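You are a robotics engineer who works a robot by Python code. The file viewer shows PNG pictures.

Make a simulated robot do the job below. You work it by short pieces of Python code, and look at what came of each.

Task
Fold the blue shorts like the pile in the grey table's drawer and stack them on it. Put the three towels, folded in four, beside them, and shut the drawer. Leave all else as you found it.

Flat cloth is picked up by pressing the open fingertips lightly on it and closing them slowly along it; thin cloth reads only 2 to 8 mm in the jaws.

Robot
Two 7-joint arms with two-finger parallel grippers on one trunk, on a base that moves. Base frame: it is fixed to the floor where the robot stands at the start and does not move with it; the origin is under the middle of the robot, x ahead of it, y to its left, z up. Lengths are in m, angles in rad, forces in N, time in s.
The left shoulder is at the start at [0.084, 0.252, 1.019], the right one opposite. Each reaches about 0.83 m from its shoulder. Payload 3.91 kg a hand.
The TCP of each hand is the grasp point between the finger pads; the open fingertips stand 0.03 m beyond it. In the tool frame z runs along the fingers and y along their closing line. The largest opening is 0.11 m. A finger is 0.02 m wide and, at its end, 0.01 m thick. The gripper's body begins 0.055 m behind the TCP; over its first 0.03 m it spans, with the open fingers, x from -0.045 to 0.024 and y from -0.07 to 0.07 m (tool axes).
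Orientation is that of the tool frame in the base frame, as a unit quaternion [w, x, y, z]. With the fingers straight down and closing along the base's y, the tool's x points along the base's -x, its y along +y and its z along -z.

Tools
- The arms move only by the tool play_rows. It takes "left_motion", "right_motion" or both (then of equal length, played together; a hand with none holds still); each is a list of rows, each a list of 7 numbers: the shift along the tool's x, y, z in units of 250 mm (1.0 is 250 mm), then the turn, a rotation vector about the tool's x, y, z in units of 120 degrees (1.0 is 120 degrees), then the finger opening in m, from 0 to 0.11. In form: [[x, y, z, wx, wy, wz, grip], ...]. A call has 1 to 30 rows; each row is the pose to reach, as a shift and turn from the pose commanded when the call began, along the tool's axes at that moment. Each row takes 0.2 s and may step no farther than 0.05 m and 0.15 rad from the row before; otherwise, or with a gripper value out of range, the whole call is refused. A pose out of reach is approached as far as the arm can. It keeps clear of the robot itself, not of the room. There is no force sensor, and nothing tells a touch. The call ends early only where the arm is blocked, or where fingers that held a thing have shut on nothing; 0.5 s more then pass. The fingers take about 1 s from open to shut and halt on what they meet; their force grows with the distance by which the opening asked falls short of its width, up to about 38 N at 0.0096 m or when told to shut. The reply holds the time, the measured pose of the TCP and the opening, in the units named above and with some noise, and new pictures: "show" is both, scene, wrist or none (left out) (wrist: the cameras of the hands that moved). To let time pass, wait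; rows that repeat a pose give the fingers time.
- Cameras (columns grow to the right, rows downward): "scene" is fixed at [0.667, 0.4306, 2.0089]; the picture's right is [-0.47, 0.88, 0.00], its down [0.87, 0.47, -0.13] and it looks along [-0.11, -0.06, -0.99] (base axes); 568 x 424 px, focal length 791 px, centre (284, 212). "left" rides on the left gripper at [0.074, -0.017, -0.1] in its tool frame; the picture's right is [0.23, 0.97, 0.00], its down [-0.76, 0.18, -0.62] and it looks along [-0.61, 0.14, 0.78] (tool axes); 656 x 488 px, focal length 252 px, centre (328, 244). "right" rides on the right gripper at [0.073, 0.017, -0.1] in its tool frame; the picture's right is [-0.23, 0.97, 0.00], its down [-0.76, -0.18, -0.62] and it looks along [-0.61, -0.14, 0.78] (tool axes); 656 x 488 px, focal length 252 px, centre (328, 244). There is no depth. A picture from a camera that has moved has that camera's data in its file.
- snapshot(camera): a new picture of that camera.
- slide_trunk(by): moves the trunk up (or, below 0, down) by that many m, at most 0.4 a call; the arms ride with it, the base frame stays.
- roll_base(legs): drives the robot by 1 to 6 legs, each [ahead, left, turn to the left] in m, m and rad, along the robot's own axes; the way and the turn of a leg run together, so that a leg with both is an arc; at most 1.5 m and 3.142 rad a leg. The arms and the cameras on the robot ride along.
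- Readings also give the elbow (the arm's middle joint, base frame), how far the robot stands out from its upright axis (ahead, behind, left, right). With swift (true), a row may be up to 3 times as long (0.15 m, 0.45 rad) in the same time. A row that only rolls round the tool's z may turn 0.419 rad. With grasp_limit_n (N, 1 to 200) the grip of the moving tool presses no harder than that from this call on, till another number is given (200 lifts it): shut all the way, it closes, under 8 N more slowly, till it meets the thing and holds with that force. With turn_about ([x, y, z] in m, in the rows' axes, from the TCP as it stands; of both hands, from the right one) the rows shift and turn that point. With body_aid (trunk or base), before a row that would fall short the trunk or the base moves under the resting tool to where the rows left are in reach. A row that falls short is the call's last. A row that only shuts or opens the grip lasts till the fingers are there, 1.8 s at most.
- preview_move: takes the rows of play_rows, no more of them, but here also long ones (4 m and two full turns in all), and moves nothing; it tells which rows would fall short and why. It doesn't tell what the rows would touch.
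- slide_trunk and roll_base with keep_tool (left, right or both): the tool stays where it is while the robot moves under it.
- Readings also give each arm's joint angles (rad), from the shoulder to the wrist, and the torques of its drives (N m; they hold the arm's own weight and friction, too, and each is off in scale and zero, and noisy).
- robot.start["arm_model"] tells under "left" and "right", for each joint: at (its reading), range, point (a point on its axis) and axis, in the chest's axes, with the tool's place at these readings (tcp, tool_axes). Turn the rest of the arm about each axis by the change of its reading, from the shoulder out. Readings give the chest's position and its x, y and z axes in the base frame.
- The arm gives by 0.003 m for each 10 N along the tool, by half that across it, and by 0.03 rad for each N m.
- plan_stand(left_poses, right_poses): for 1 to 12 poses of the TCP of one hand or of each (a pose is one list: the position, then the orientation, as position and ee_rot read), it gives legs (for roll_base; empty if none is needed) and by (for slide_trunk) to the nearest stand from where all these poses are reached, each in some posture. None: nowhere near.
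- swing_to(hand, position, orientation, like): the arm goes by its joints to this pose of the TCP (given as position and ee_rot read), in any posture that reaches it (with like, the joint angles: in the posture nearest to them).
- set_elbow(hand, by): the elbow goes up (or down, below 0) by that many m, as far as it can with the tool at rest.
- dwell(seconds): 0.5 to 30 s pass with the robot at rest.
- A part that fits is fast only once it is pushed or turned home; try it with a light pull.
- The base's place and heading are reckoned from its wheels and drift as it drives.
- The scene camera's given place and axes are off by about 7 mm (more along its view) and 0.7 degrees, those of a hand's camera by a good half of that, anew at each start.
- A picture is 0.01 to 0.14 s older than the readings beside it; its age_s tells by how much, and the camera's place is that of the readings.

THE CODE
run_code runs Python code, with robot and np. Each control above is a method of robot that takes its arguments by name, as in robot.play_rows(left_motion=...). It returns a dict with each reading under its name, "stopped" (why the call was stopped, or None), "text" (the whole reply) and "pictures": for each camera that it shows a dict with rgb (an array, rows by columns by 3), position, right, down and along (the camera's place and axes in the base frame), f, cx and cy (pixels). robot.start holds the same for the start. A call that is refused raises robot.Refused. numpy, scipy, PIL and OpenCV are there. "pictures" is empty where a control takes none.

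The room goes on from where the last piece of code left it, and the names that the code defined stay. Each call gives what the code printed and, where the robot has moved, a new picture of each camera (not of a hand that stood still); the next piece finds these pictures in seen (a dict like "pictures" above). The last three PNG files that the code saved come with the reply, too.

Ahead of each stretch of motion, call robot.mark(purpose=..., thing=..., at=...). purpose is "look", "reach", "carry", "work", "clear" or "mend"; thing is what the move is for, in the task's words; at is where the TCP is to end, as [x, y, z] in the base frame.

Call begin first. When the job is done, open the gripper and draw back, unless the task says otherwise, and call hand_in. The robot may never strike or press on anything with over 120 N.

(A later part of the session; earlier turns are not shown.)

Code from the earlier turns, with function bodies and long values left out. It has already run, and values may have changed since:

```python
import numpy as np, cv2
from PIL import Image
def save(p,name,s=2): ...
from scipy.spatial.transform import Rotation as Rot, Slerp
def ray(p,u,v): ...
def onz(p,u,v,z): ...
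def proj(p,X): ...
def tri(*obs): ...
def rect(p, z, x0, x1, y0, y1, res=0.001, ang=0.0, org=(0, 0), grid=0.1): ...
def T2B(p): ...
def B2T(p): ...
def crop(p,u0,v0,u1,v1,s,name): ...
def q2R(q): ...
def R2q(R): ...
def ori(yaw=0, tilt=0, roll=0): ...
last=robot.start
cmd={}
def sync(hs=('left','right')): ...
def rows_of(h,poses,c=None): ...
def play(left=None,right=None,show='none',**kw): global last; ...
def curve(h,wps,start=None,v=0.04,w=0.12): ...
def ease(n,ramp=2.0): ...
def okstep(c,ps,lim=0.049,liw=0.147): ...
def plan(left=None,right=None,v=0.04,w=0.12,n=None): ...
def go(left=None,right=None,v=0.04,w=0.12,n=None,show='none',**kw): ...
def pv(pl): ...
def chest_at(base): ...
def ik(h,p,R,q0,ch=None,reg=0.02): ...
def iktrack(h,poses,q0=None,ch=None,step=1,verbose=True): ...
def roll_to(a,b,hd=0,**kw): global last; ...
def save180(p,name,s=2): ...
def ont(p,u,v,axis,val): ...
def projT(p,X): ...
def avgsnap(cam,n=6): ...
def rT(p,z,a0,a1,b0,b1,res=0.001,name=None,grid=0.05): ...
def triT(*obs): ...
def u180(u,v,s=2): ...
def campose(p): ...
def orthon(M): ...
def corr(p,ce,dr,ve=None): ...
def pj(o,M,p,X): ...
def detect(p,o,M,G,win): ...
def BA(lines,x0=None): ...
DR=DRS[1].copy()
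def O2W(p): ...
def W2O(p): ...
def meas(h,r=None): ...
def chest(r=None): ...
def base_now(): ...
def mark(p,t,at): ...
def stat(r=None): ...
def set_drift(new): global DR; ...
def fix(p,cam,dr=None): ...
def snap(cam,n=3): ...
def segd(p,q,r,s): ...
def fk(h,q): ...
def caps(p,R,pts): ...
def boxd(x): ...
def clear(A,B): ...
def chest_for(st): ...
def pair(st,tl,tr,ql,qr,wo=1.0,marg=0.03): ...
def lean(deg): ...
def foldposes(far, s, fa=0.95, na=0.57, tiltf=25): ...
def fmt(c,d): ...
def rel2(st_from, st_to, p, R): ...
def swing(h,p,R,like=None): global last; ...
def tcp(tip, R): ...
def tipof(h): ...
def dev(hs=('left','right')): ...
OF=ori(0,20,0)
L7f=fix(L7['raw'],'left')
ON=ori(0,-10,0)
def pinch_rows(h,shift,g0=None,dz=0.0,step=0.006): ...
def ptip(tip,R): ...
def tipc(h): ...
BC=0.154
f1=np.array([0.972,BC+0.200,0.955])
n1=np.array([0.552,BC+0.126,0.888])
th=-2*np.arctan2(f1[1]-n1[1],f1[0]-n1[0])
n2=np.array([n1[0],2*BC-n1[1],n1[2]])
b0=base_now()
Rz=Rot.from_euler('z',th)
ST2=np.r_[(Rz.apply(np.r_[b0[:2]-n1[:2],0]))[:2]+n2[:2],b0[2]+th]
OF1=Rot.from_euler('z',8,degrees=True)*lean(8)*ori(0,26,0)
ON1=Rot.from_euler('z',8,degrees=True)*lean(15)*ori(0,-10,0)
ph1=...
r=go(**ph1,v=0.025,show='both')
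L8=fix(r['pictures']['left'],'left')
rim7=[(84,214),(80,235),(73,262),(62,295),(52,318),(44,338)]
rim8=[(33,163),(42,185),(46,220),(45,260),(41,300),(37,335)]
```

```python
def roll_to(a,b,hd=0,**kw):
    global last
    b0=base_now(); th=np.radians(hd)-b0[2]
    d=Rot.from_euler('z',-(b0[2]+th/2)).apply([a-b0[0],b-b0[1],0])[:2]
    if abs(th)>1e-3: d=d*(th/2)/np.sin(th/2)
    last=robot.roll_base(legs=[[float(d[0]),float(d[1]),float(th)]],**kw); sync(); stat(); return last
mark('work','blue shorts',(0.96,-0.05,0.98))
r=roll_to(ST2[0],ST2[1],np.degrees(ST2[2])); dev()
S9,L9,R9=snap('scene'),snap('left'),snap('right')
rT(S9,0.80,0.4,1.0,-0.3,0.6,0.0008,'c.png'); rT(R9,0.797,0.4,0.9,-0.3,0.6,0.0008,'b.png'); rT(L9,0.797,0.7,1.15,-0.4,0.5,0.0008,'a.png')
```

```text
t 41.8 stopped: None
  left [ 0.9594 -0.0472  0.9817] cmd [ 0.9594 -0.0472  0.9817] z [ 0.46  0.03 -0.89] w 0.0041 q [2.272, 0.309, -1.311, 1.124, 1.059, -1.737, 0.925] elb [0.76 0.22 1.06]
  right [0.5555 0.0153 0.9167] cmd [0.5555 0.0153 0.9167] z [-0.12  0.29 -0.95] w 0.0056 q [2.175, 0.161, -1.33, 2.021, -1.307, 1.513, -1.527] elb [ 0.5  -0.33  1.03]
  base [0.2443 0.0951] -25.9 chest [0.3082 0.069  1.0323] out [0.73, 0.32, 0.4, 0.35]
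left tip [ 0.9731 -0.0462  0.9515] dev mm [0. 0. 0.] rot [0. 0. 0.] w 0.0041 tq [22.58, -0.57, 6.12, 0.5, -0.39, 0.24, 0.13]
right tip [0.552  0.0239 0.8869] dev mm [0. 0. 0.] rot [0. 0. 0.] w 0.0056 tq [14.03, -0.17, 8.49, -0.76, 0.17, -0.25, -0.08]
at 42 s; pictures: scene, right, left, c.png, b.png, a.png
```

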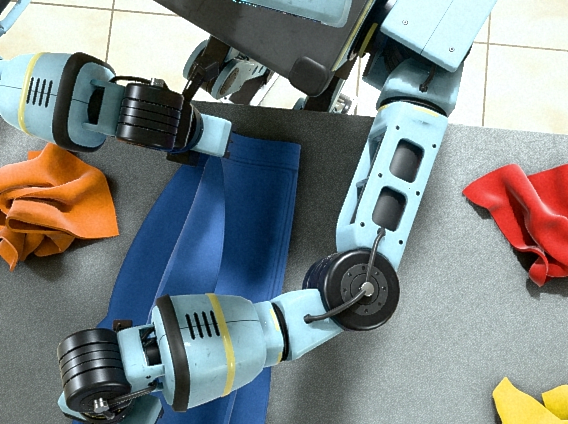

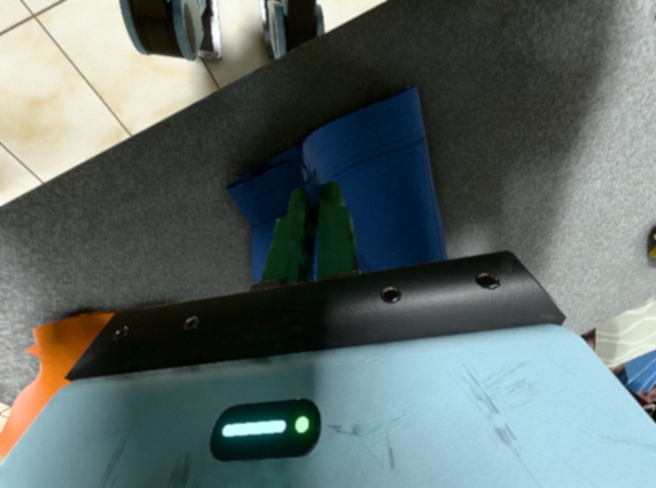

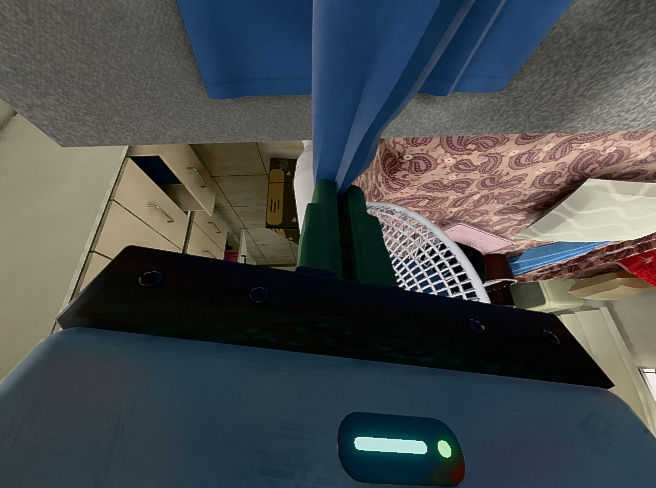

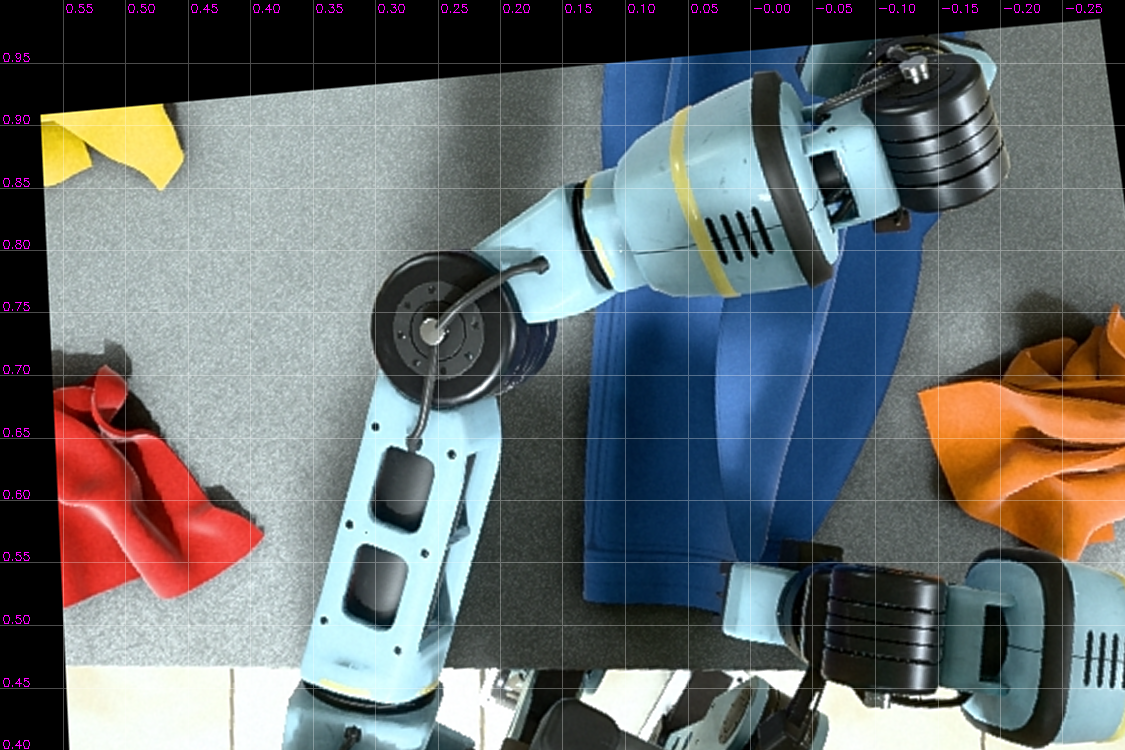

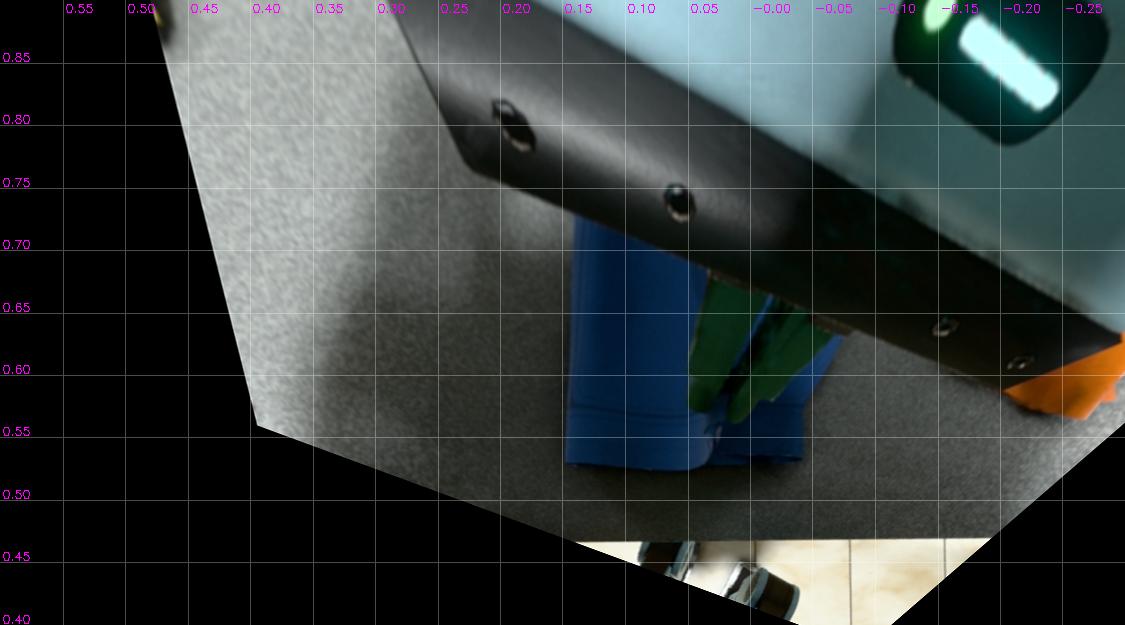

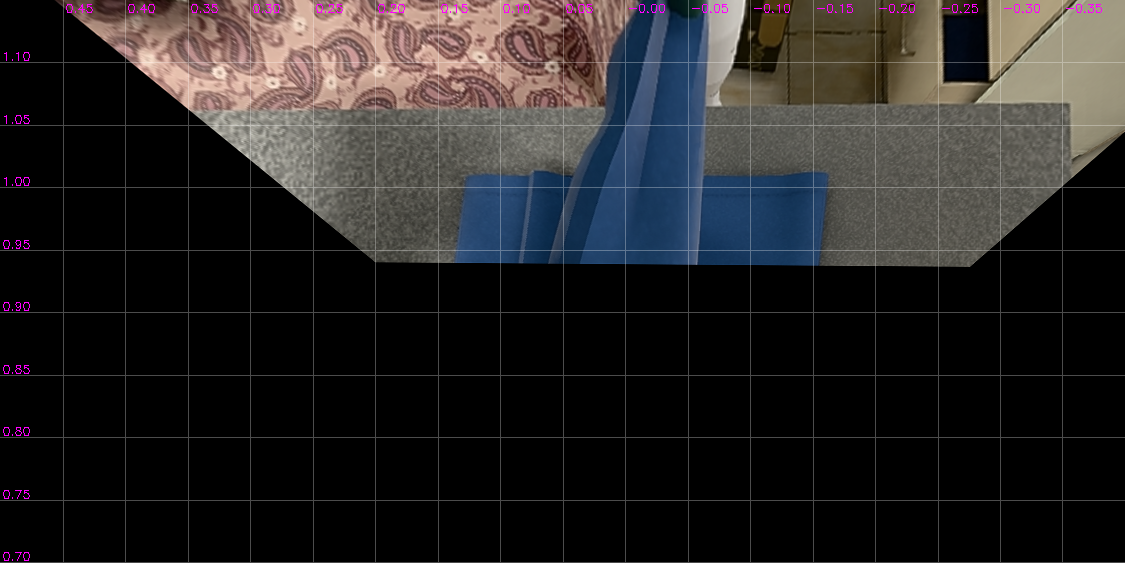

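```python
set_drift(DR-np.array([0.003,0.011,0]))
print(tipc('left'),tipc('right'))
for le,ti in ((30,25),(25,28),(20,32)):
    OF3=lean(le)*ori(0,ti,0); ON3=lean(40)*ori(0,-5,0)
    ef=ptip((0.975,-0.125,0.822),OF3); en=ptip((0.552,0.002,0.820),ON3)
    pl=plan(left=[(ptip((0.973,-0.105,0.885),OF3)*1.0,Slerp([0,1],Rot.concatenate([cmd['left'][1],OF3]))(0.55)),(ef,OF3)],right=[(en,ON3)],v=0.022,w=0.08)
    q=pv(pl)
    if 'every' in q['text']: break
mark('work','blue shorts',ef)
if 'every' in q['text']: r=play(**pl,show='both'); dev()
S10=snap('scene'); rT(S10,0.805,0.4,1.0,-0.3,0.6,0.0008,'c.png')
```

```text
[ 0.9701 -0.0572  0.9551] [0.549  0.0129 0.8882]
9 rows: left hand would fall short: row 6, 7, 8, 9 (row 6: the arm is stretched; short by 0.009 m and 0.017 rad; no clear posture reaches the last pose from here; it does with the base 0.1 m ahead and 0.0 to the left; it does with the tool turned by [-0.209, -0.349, -0.314] rad about the base axes; with body_aid the robot looks for a place from which the rows are in reach)
9 rows: left hand would fall short: row 7, 8, 9 (row 7: the arm is stretched; short by 0.007 m and 0.017 rad; the last pose is in reach with the trunk moved by -0.2 m; with body_aid the robot looks for a place from which the rows are in reach)
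9 rows: every row is in reach
left tip [ 0.974  -0.1262  0.8185] dev mm [-1.  -1.1  0.5] rot [-0.004  0.    -0.   ] w 0.0041 tq [22.68, -0.77, 3.13, -0.16, -0.49, 0.03, 0.19]
right tip [0.5526 0.0005 0.8196] dev mm [ 0.4 -1.4  0.1] rot [-0.002 -0.004 -0.007] w 0.0056 tq [12.79, -0.27, 7.66, 2.15, 0.36, -0.68, -0.11]
at 44 s; pictures: scene, right, left, c.png
```

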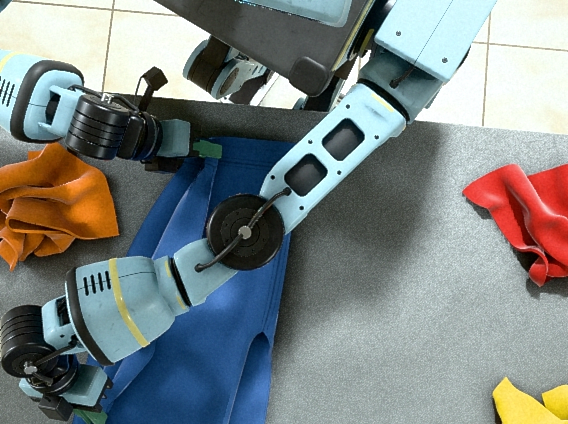

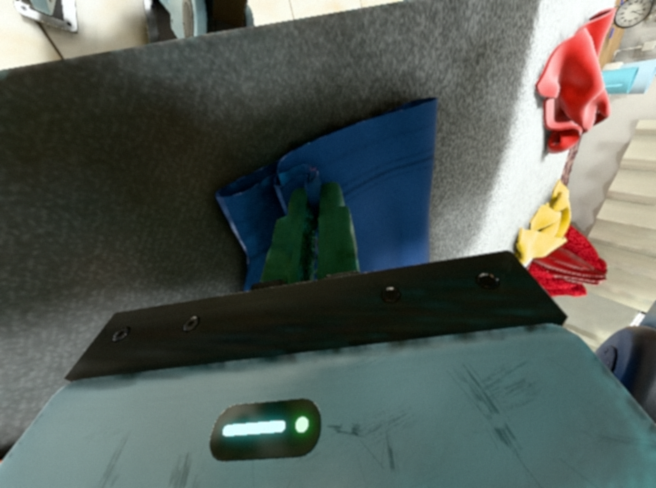

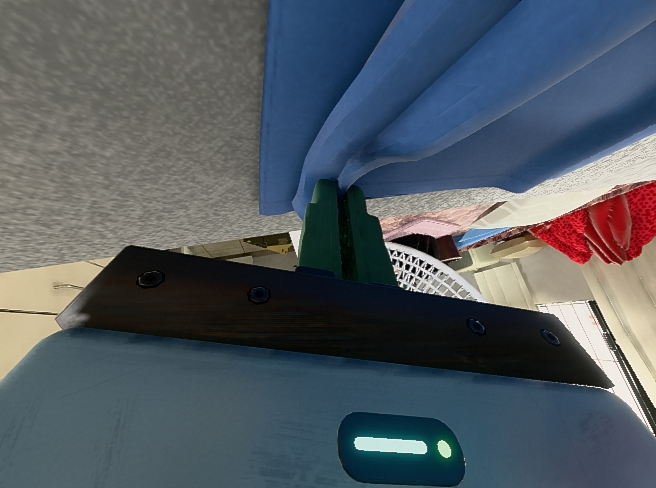

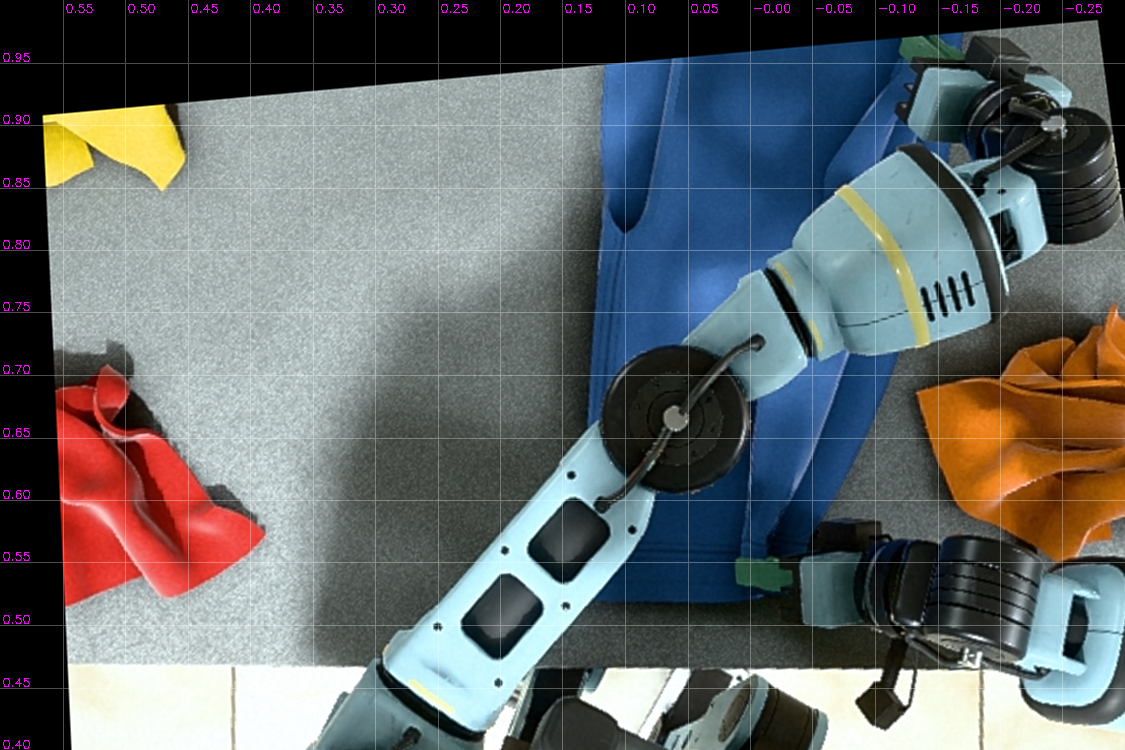

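```python
OFa=lean(5)*ori(0,22,0); 
for nb,na,tl in ((0.115,0.56,-15),(0.105,0.565,-18),(0.095,0.565,-20),(0.085,0.57,-20)):
    ONa=lean(25)*ori(0,tl,0)
    up=dict(left=[(ptip((0.972,-0.01,0.945),OF3),Slerp([0,1],Rot.concatenate([OF3,OFa]))(0.5)),(ptip((0.968,0.16,1.045),OFa),OFa)],right=[(ptip((0.556,0.045,0.88),ON3),Slerp([0,1],Rot.concatenate([ON3,ONa]))(0.5)),(ptip((na,nb,0.925),ONa),ONa)])
    pl=plan(**up,v=0.035); q=pv(pl)
    if 'every' in q['text']: break
if 'every' in q['text']:
    mark('mend','blue shorts',up['left'][-1][0]); r=play(**pl,show='both'); dev()
    S10=snap('scene'); rT(S10,0.80,0.4,1.0,-0.3,0.6,0.0008,'c.png')
```

```text
13 rows: every row is in reach
left tip [0.9675 0.1592 1.0424] dev mm [-0.5 -0.8  0.4] rot [ 0.001  0.003 -0.004] w 0.0041 tq [18.1, -2.18, 6.47, -1.98, -0.34, 0.1, 0.24]
right tip [0.5599 0.1143 0.9231] dev mm [-0.2 -0.9 -0.1] rot [ 0.007 -0.006  0.002] w 0.0056 tq [12.92, -0.04, 8.74, -0.14, 0.17, -0.44, -0.08]
at 49 s; pictures: scene, right, left, c.png
```

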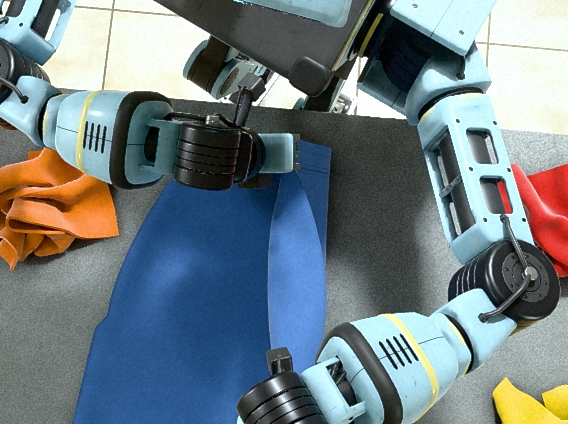

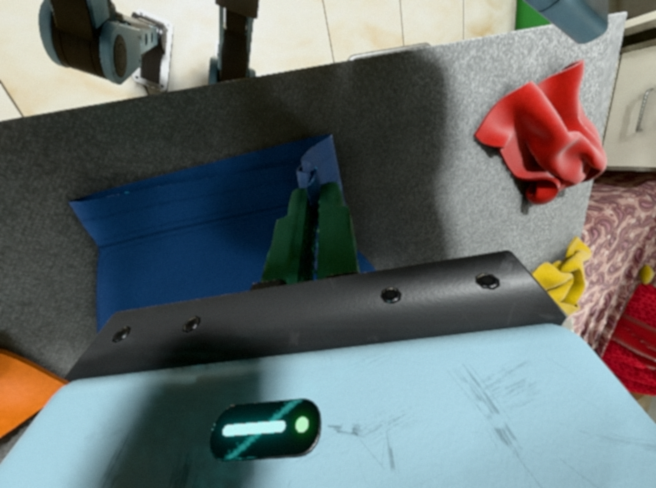

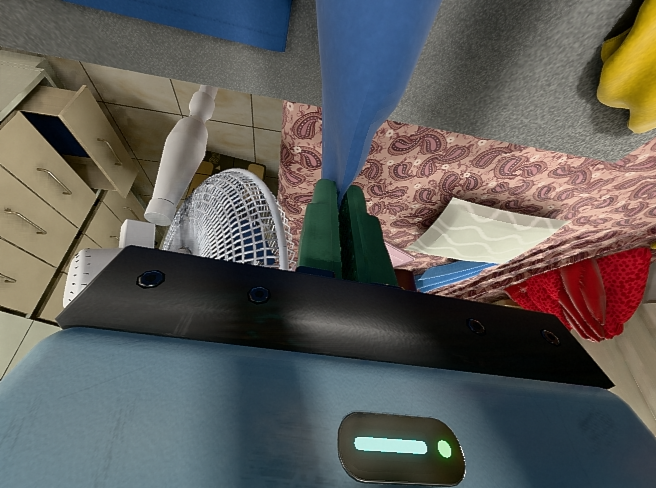

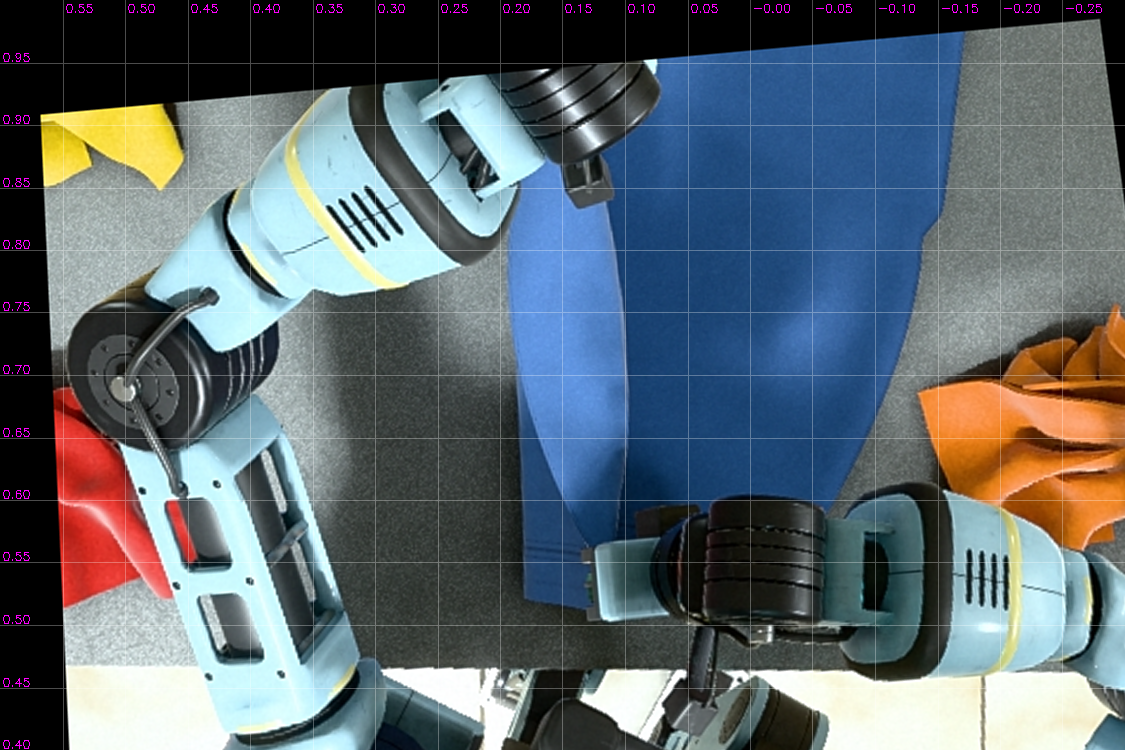

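```python
OF3=lean(22)*ori(0,30,0)
dn=dict(left=[(ptip((0.975,-0.098,0.824),OF3),OF3)],right=[(ptip((0.553,0.024,0.822),ON3),ON3)])
pl=plan(**dn,v=0.03); q=pv(pl)
if 'every' in q['text']:
    mark('work','blue shorts',dn['left'][-1][0]); r=play(**pl,show='both'); dev()
    S10=snap('scene'); rT(S10,0.805,0.4,1.0,-0.3,0.6,0.0008,'c.png')
```

```text
14 rows: every row is in reach
left tip [ 0.9738 -0.0991  0.8201] dev mm [-1.2 -1.1 -0.2] rot [ 0.001 -0.001  0.002] w 0.0041 tq [23.7, -0.46, 3.81, -1.56, -0.57, 0.12, 0.23]
right tip [0.5524 0.0232 0.8224] dev mm [-0.6 -0.7  1. ] rot [-0.005 -0.002 -0.   ] w 0.0056 tq [12.87, -0.91, 8.15, 1.35, 0.29, -0.54, -0.09]
at 53 s; pictures: scene, right, left, c.png
```

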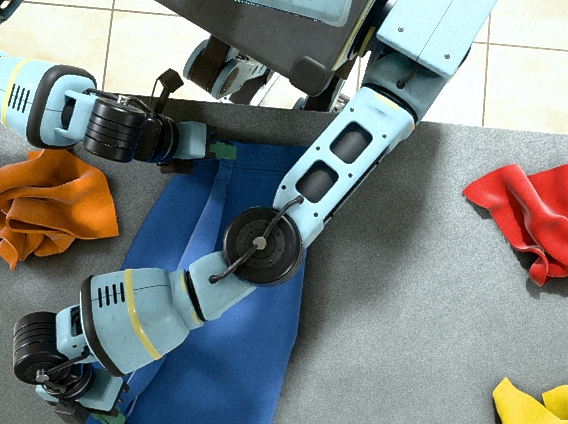

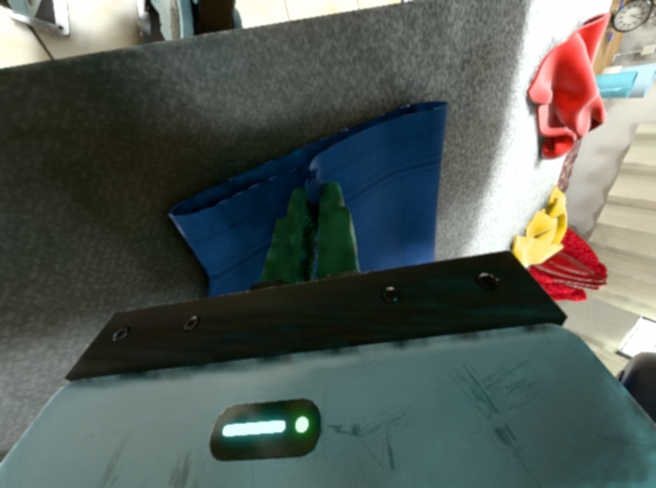

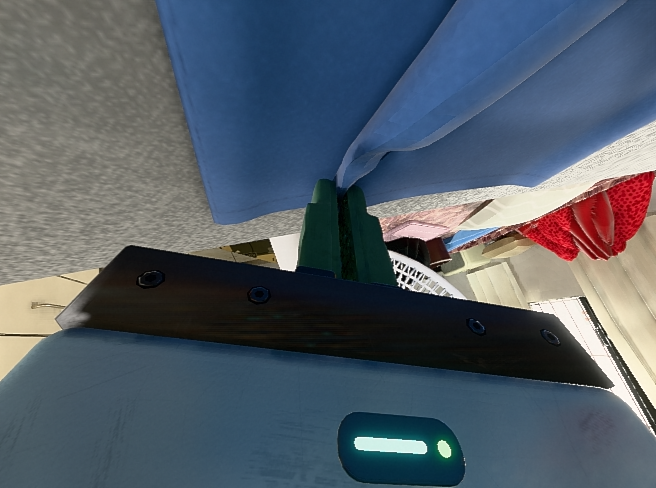

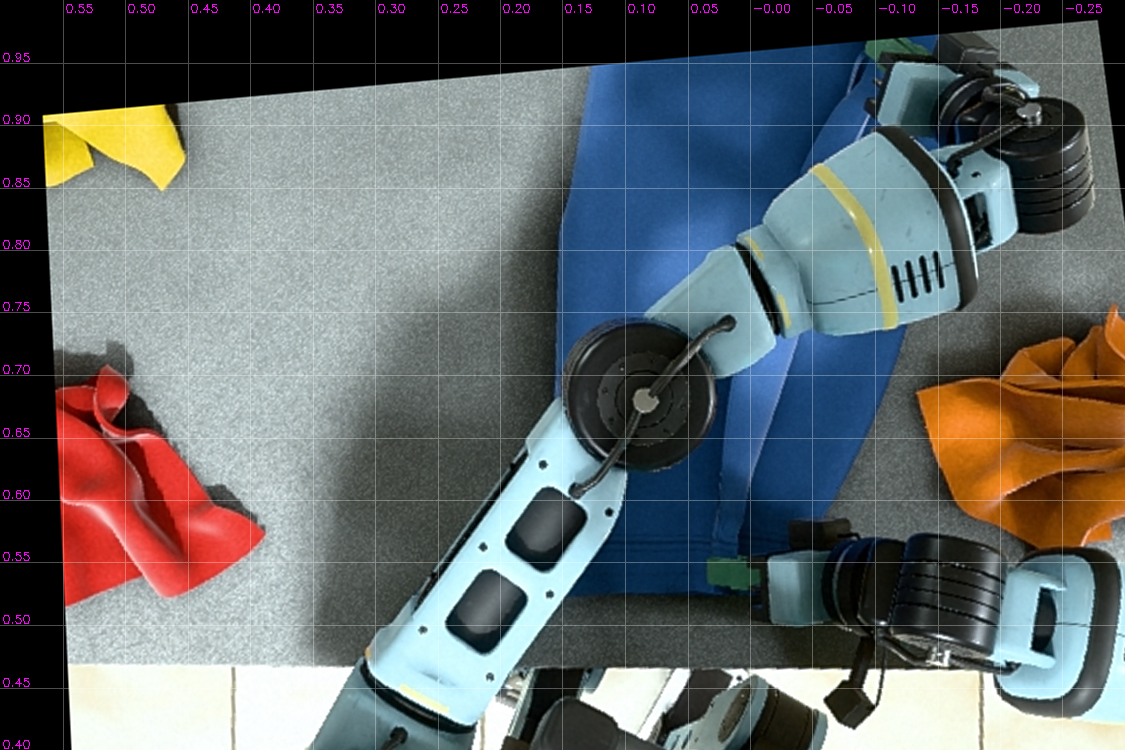

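```python
R10=fix(r['pictures']['right'],'right'); print(ont(R10,446,102,2,0.805),ont(R10,170,213,2,0.805))
def seq(h,items):
    # items: (tip,R,grip) per row
    return [(ptip(t,R),R,g) for t,R,g in items]
def lin(t0,R0,t1,R1,n,g0,g1=None):
    g1=g0 if g1 is None else g1; sl=Slerp([0,1],Rot.concatenate([R0,R1]))
    return [(np.array(t0)+(np.array(t1)-np.array(t0))*(i+1)/n,sl((i+1)/n),g0+(g1-g0)*(i+1)/n) for i in range(n)]
OF4=lean(0)*ori(0,42,0); ON4=lean(12)*ori(0,-5,0)
Lr=lin(tipc('left'),OF3,(0.975,-0.107,0.819),OF3,2,0)+lin((0.975,-0.107,0.819),OF3,(0.975,-0.109,0.819),OF3,2,0.02,0.024)+lin((0.975,-0.109,0.819),OF3,(0.975,-0.18,0.817),OF4,5,0.024)+lin((0.975,-0.18,0.817),OF4,(0.94,-0.18,0.87),OF4,3,0.024,0.04)
Rr=lin(tipc('right'),ON3,(0.553,0.016,0.82),ON3,2,0)+lin((0.553,0.016,0.82),ON3,(0.553,0.014,0.82),ON3,2,0.02,0.024)+lin((0.553,0.014,0.82),ON3,(0.553,-0.058,0.816),ON4,5,0.024)+lin((0.553,-0.058,0.816),ON4,(0.555,-0.075,0.875),ON4,3,0.024,0.04)
pl=dict(left=seq('left',Lr),right=seq('right',Rr)); q=pv(pl)
```

```text
[0.5349 0.1875 0.805 ] [ 0.5288 -0.0496  0.805 ]
12 rows: every row is in reach
at 53 s; pictures: scene
```

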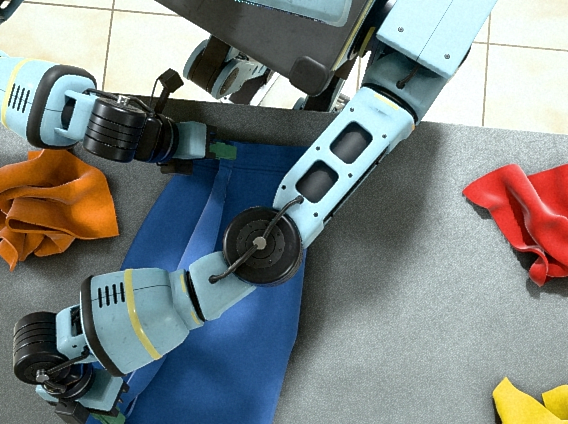

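```python
mark('clear','blue shorts',pl['left'][-1][0])
r=play(**pl); 
pl=plan(left=[((0.88,0.0,0.98),ori(-10,30,0)),((0.80,0.22,1.0),ori(-25,25,0),0.05)],right=[((0.58,-0.16,0.98),ori(15,8,0),0.05)],v=0.045); q=pv(pl)
if 'every' in q['text']: r=play(**pl); stat()
S11,L11,R11=snap('scene'),snap('left'),snap('right')
rT(S11,0.805,0.4,1.0,-0.3,0.6,0.0008,'c.png'); rT(L11,0.805,0.7,1.15,-0.4,0.5,0.0008,'a.png')
```

```text
12 rows: every row is in reach
t 59.3 stopped: None
  left [0.7998 0.219  1.0009] cmd [0.8  0.22 1.  ] z [ 0.38 -0.18 -0.91] w 0.0492 q [2.389, 1.361, -1.26, 2.232, 1.588, -1.674, 0.874] elb [0.65 0.53 1.05]
  right [ 0.5794 -0.1599  0.9803] cmd [ 0.58 -0.16  0.98] z [ 0.13  0.04 -0.99] w 0.0492 q [2.327, 0.51, -1.244, 2.094, -1.361, 1.759, -2.227] elb [ 0.42 -0.43  1.08]
  base [0.2413 0.0837] -25.9 chest [0.305  0.057  1.0326] out [0.46, 0.32, 0.64, 0.46]
at 59 s; pictures: scene, right, left, c.png, a.png
```

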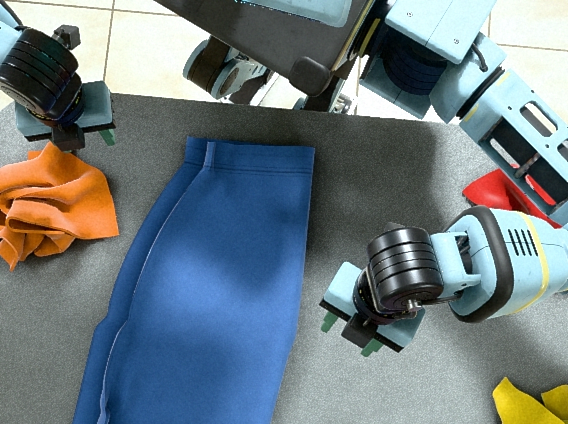

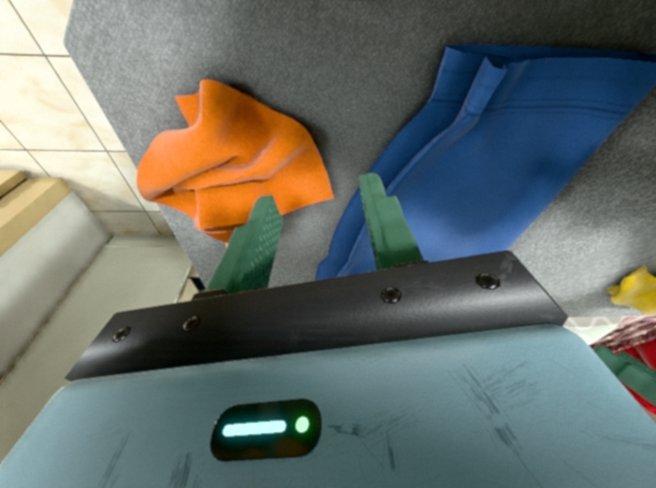

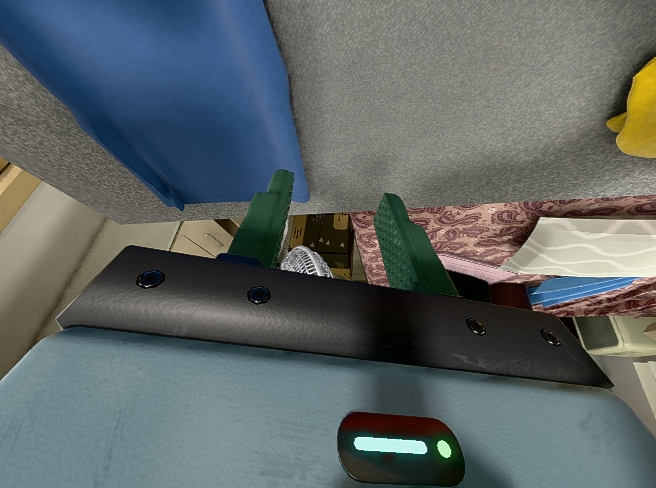

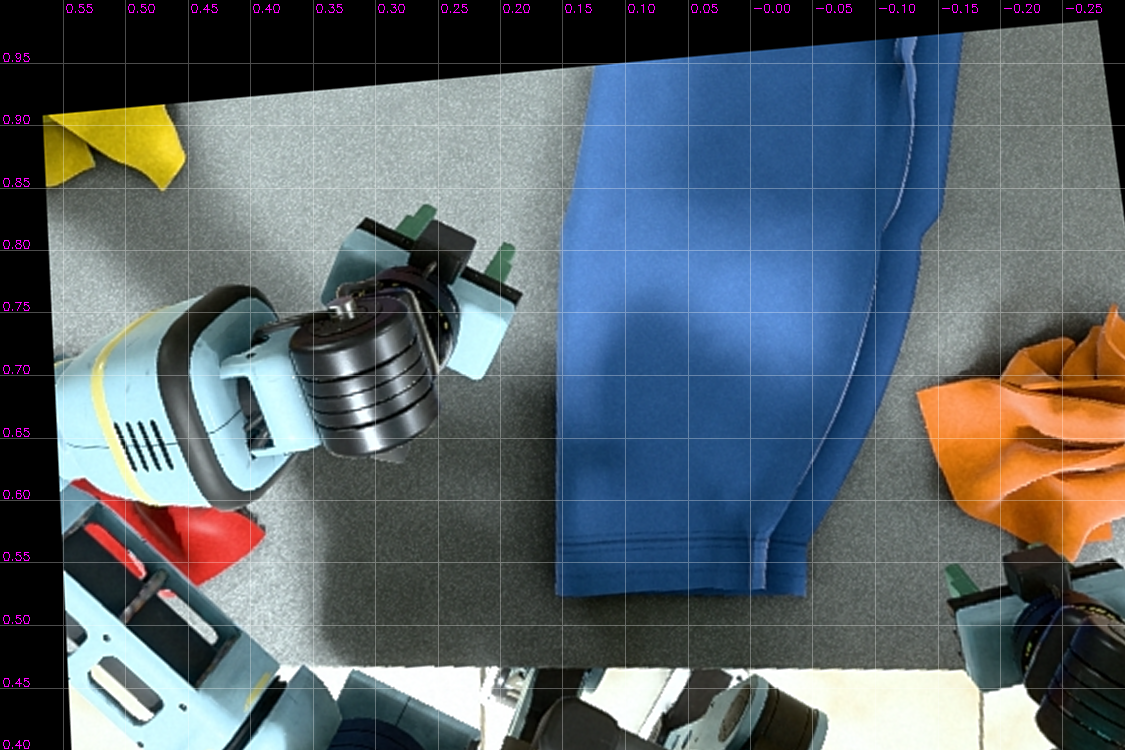

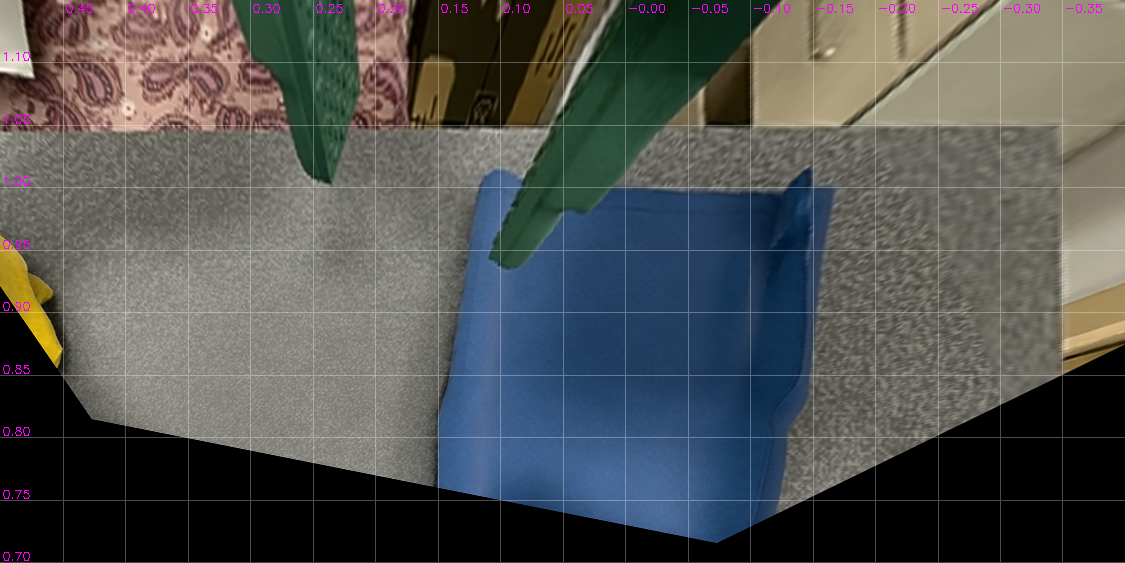

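```python
def crop180(p,u0,v0,u1,v1,s,name,gam=1.0):
    im=p['rgb'][v0:v1,u0:u1][::-1,::-1].astype(float); im=(np.clip(im/255,0,1)**gam*255).astype(np.uint8)
    Image.fromarray(cv2.resize(im,None,fx=s,fy=s,interpolation=cv2.INTER_CUBIC)).save(name)
S11=snap('scene',8)
crop180(R11,300,20,656,290,3,'a.png',0.6); crop180(L11,0,0,330,240,3.5,'b.png',0.6); crop180(S11,60,120,330,424,3.5,'c.png',0.7)
```

```text
at 59 s; pictures: a.png, b.png, c.png
```

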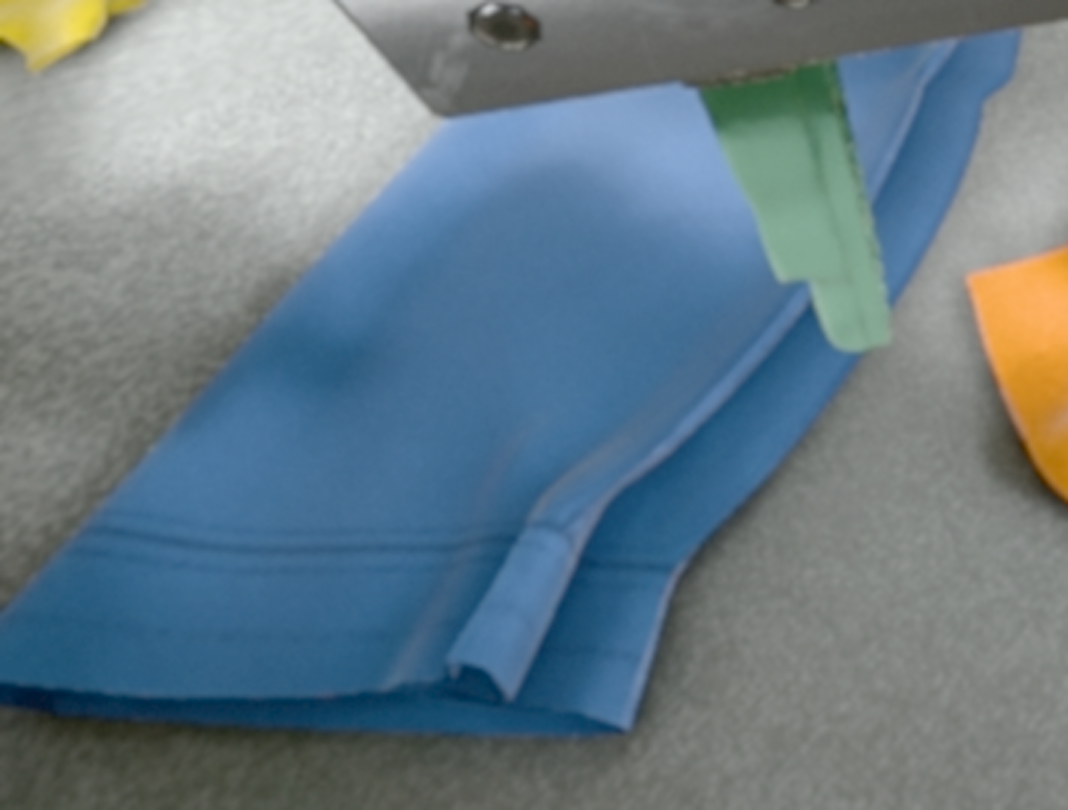

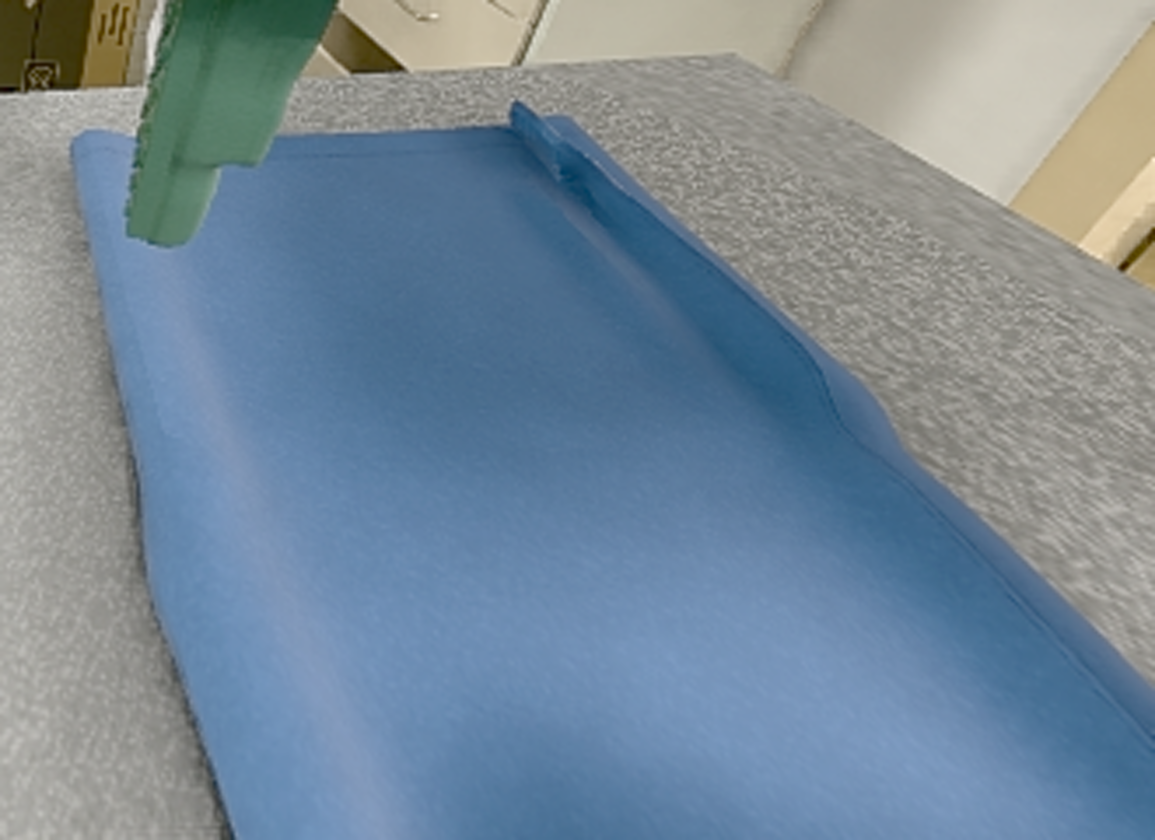

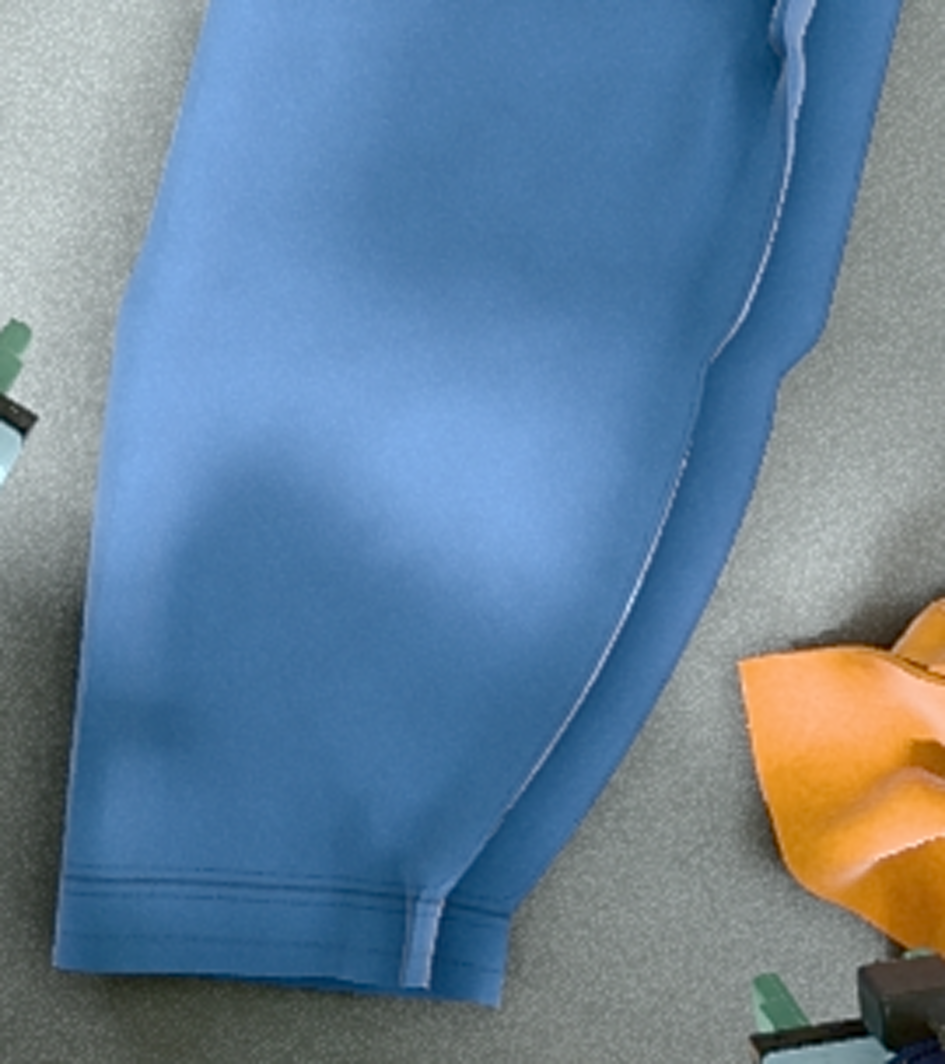

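```python
def pitch(deg): return Rot.from_euler('y',-deg,degrees=True)   # >0: fingers point away from the robot
def vprev(st,left=None,right=None):
    b0=base_now(); a={}
    for h,w in (('left',left),('right',right)):
        if w: a[h]=[rel2(st,b0,ptip(t,R),R) for t,R in w]
    return pv(plan(**a,v=0.045,w=0.14))
OL=lambda pt,out=20: pitch(pt)*ori(-90,out,0)
OR=lambda pt,out=20: pitch(pt)*ori(90,out,0)
for st in [(0.18,0.07,0),(0.2,0.07,0),(0.22,0.07,0)]:
  for pe in (-25,-15):
    W=lambda b,O:[((0.55,b,0.87),O(0)),((0.545,b,0.80),O(0)),((0.555,b,1.06),O(10)),((0.61,b,1.01),O(0)),((0.83,b,0.83),O(pe)),((0.88,b,0.83),O(0))]
    print(st,pe); vprev(st,W(0.135,OL),W(0.005,OR))
```

```text
(0.18, 0.07, 0) -25
44 rows: left hand would fall short: row 26, 27, 28 (row 26: the arm is stretched; short by 0.006 m and 0.017 rad; another posture of the arm reaches the last pose; with body_aid the robot looks for a place from which the rows are in reach)
right hand would fall short: row 9, 10, 11, 12, 18, 19, 20, 21, 22, 23, 24, 25, 26, 27, 28, 29, 30 (row 9: joint 7 at its end (1 is at the shoulder); short by 0.043 m and 0.052 rad; another posture of the arm reaches the last pose; with body_aid the robot looks for a place from which the rows are in reach)
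(0.18, 0.07, 0) -15
42 rows: right hand would fall short: row 9, 10, 11, 12, 13, 19, 20, 21, 22, 23, 24, 25, 26, 27, 28, 29, 30 (row 9: joint 7 at its end (1 is at the shoulder); short by 0.012 m and 0.035 rad; another posture of the arm reaches the last pose; with body_aid the robot looks for a place from which the rows are in reach)
(0.2, 0.07, 0) -25
44 rows: right hand would fall short: row 16, 19, 20, 21, 22, 23, 24, 25, 26, 27, 28, 29, 30 (row 16: the arm would meet the robot's body; short by 0.004 m and 0.0 rad; another posture of the arm reaches the last pose; with body_aid the robot looks for a place from which the rows are in reach)
(0.2, 0.07, 0) -15
42 rows: right hand would fall short: row 17, 20, 21, 22, 23, 24, 25, 26, 27, 28, 29, 30 (row 17: the arm would meet the robot's body; short by 0.011 m and 0.017 rad; another posture of the arm reaches the last pose; with body_aid the robot looks for a place from which the rows are in reach)
(0.22, 0.07, 0) -25
44 rows: right hand would fall short: row 15, 16, 17, 19, 20, 21, 22, 23, 24, 25, 26, 27, 28, 29, 30 (row 15: the arm would meet the robot's body; short by 0.04 m and 0.017 rad; another posture of the arm reaches the last pose; with body_aid the robot looks for a place from which the rows are in reach)
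(0.22, 0.07, 0) -15
42 rows: right hand would fall short: row 15, 16, 17, 20, 21, 22, 23, 24, 25, 26, 27, 28, 29, 30 (row 15: the arm would meet the robot's body; short by 0.006 m and 0.0 rad; another posture of the arm reaches the last pose; with body_aid the robot looks for a place from which the rows are in reach)
at 59 s; pictures: scene
```

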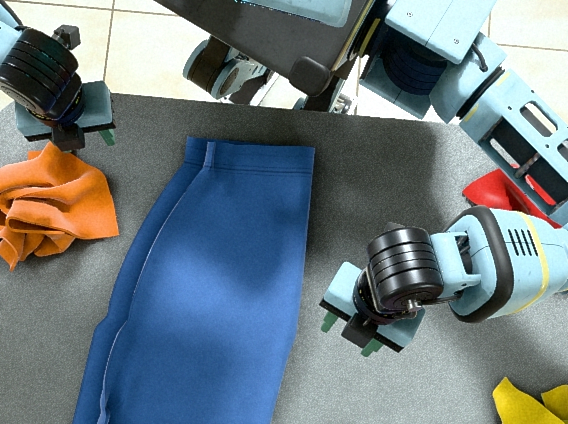

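```python
mark('reach','blue shorts',(0.59,0.0,0.98))
r=roll_to(0.185,0.07,0)
pre=ptip((0.548,0.003,0.90),OR(0))
q1,ep,er,el=ik('right',pre,OR(0),np.array([2.0,0.7,-1.2,2.0,1.6,-1.5,0.0])); print(q1,ep,er,el)
cp,cR=chest(); q0=np.array(last['right_joint angles'])
print([ (cp+cR@fk('right',q0+(q1-q0)*t)[0]).round(2) for t in np.linspace(0,1,9)])
S12,L12,R12=snap('scene'),snap('left'),snap('right')
rT(R12,0.80,0.4,0.9,-0.3,0.6,0.0008,'b.png'); rT(L12,0.797,0.4,1.15,-0.1,0.8,0.0008,'a.png')
```

```text
t 61.1 stopped: None
  left [0.6333 0.4297 1.0007] cmd [0.6333 0.4297 1.0007] z [ 0.42  0.   -0.91] w 0.0492 q [2.388, 1.361, -1.26, 2.232, 1.588, -1.674, 0.874] elb [0.37 0.64 1.05]
  right [ 0.5952 -0.0066  0.9803] cmd [ 0.5952 -0.0066  0.9803] z [ 0.11  0.09 -0.99] w 0.0492 q [2.327, 0.51, -1.246, 2.094, -1.361, 1.759, -2.227] elb [ 0.57 -0.32  1.08]
  base [0.1853 0.0744] -0.3 chest [0.2548 0.0727 1.0326] out [0.47, 0.32, 0.64, 0.46]
[ 2.0754  0.6644 -1.148   2.3266  1.7317 -1.5387  0.0969] 5.969087376981689e-06 1.7810688440883166e-05 [ 0.5483 -0.3642  1.0059]
[array([ 0.6 , -0.01,  0.98]), array([0.51, 0.05, 1.  ]), array([0.46, 0.1 , 1.07]), array([0.47, 0.12, 1.15]), array([0.53, 0.13, 1.19]), array([0.6 , 0.13, 1.17]), array([0.63, 0.11, 1.09]), array([0.61, 0.07, 0.99]), array([ 0.55, -0.01,  0.93])]
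at 61 s; pictures: scene, right, left, b.png, a.png
```

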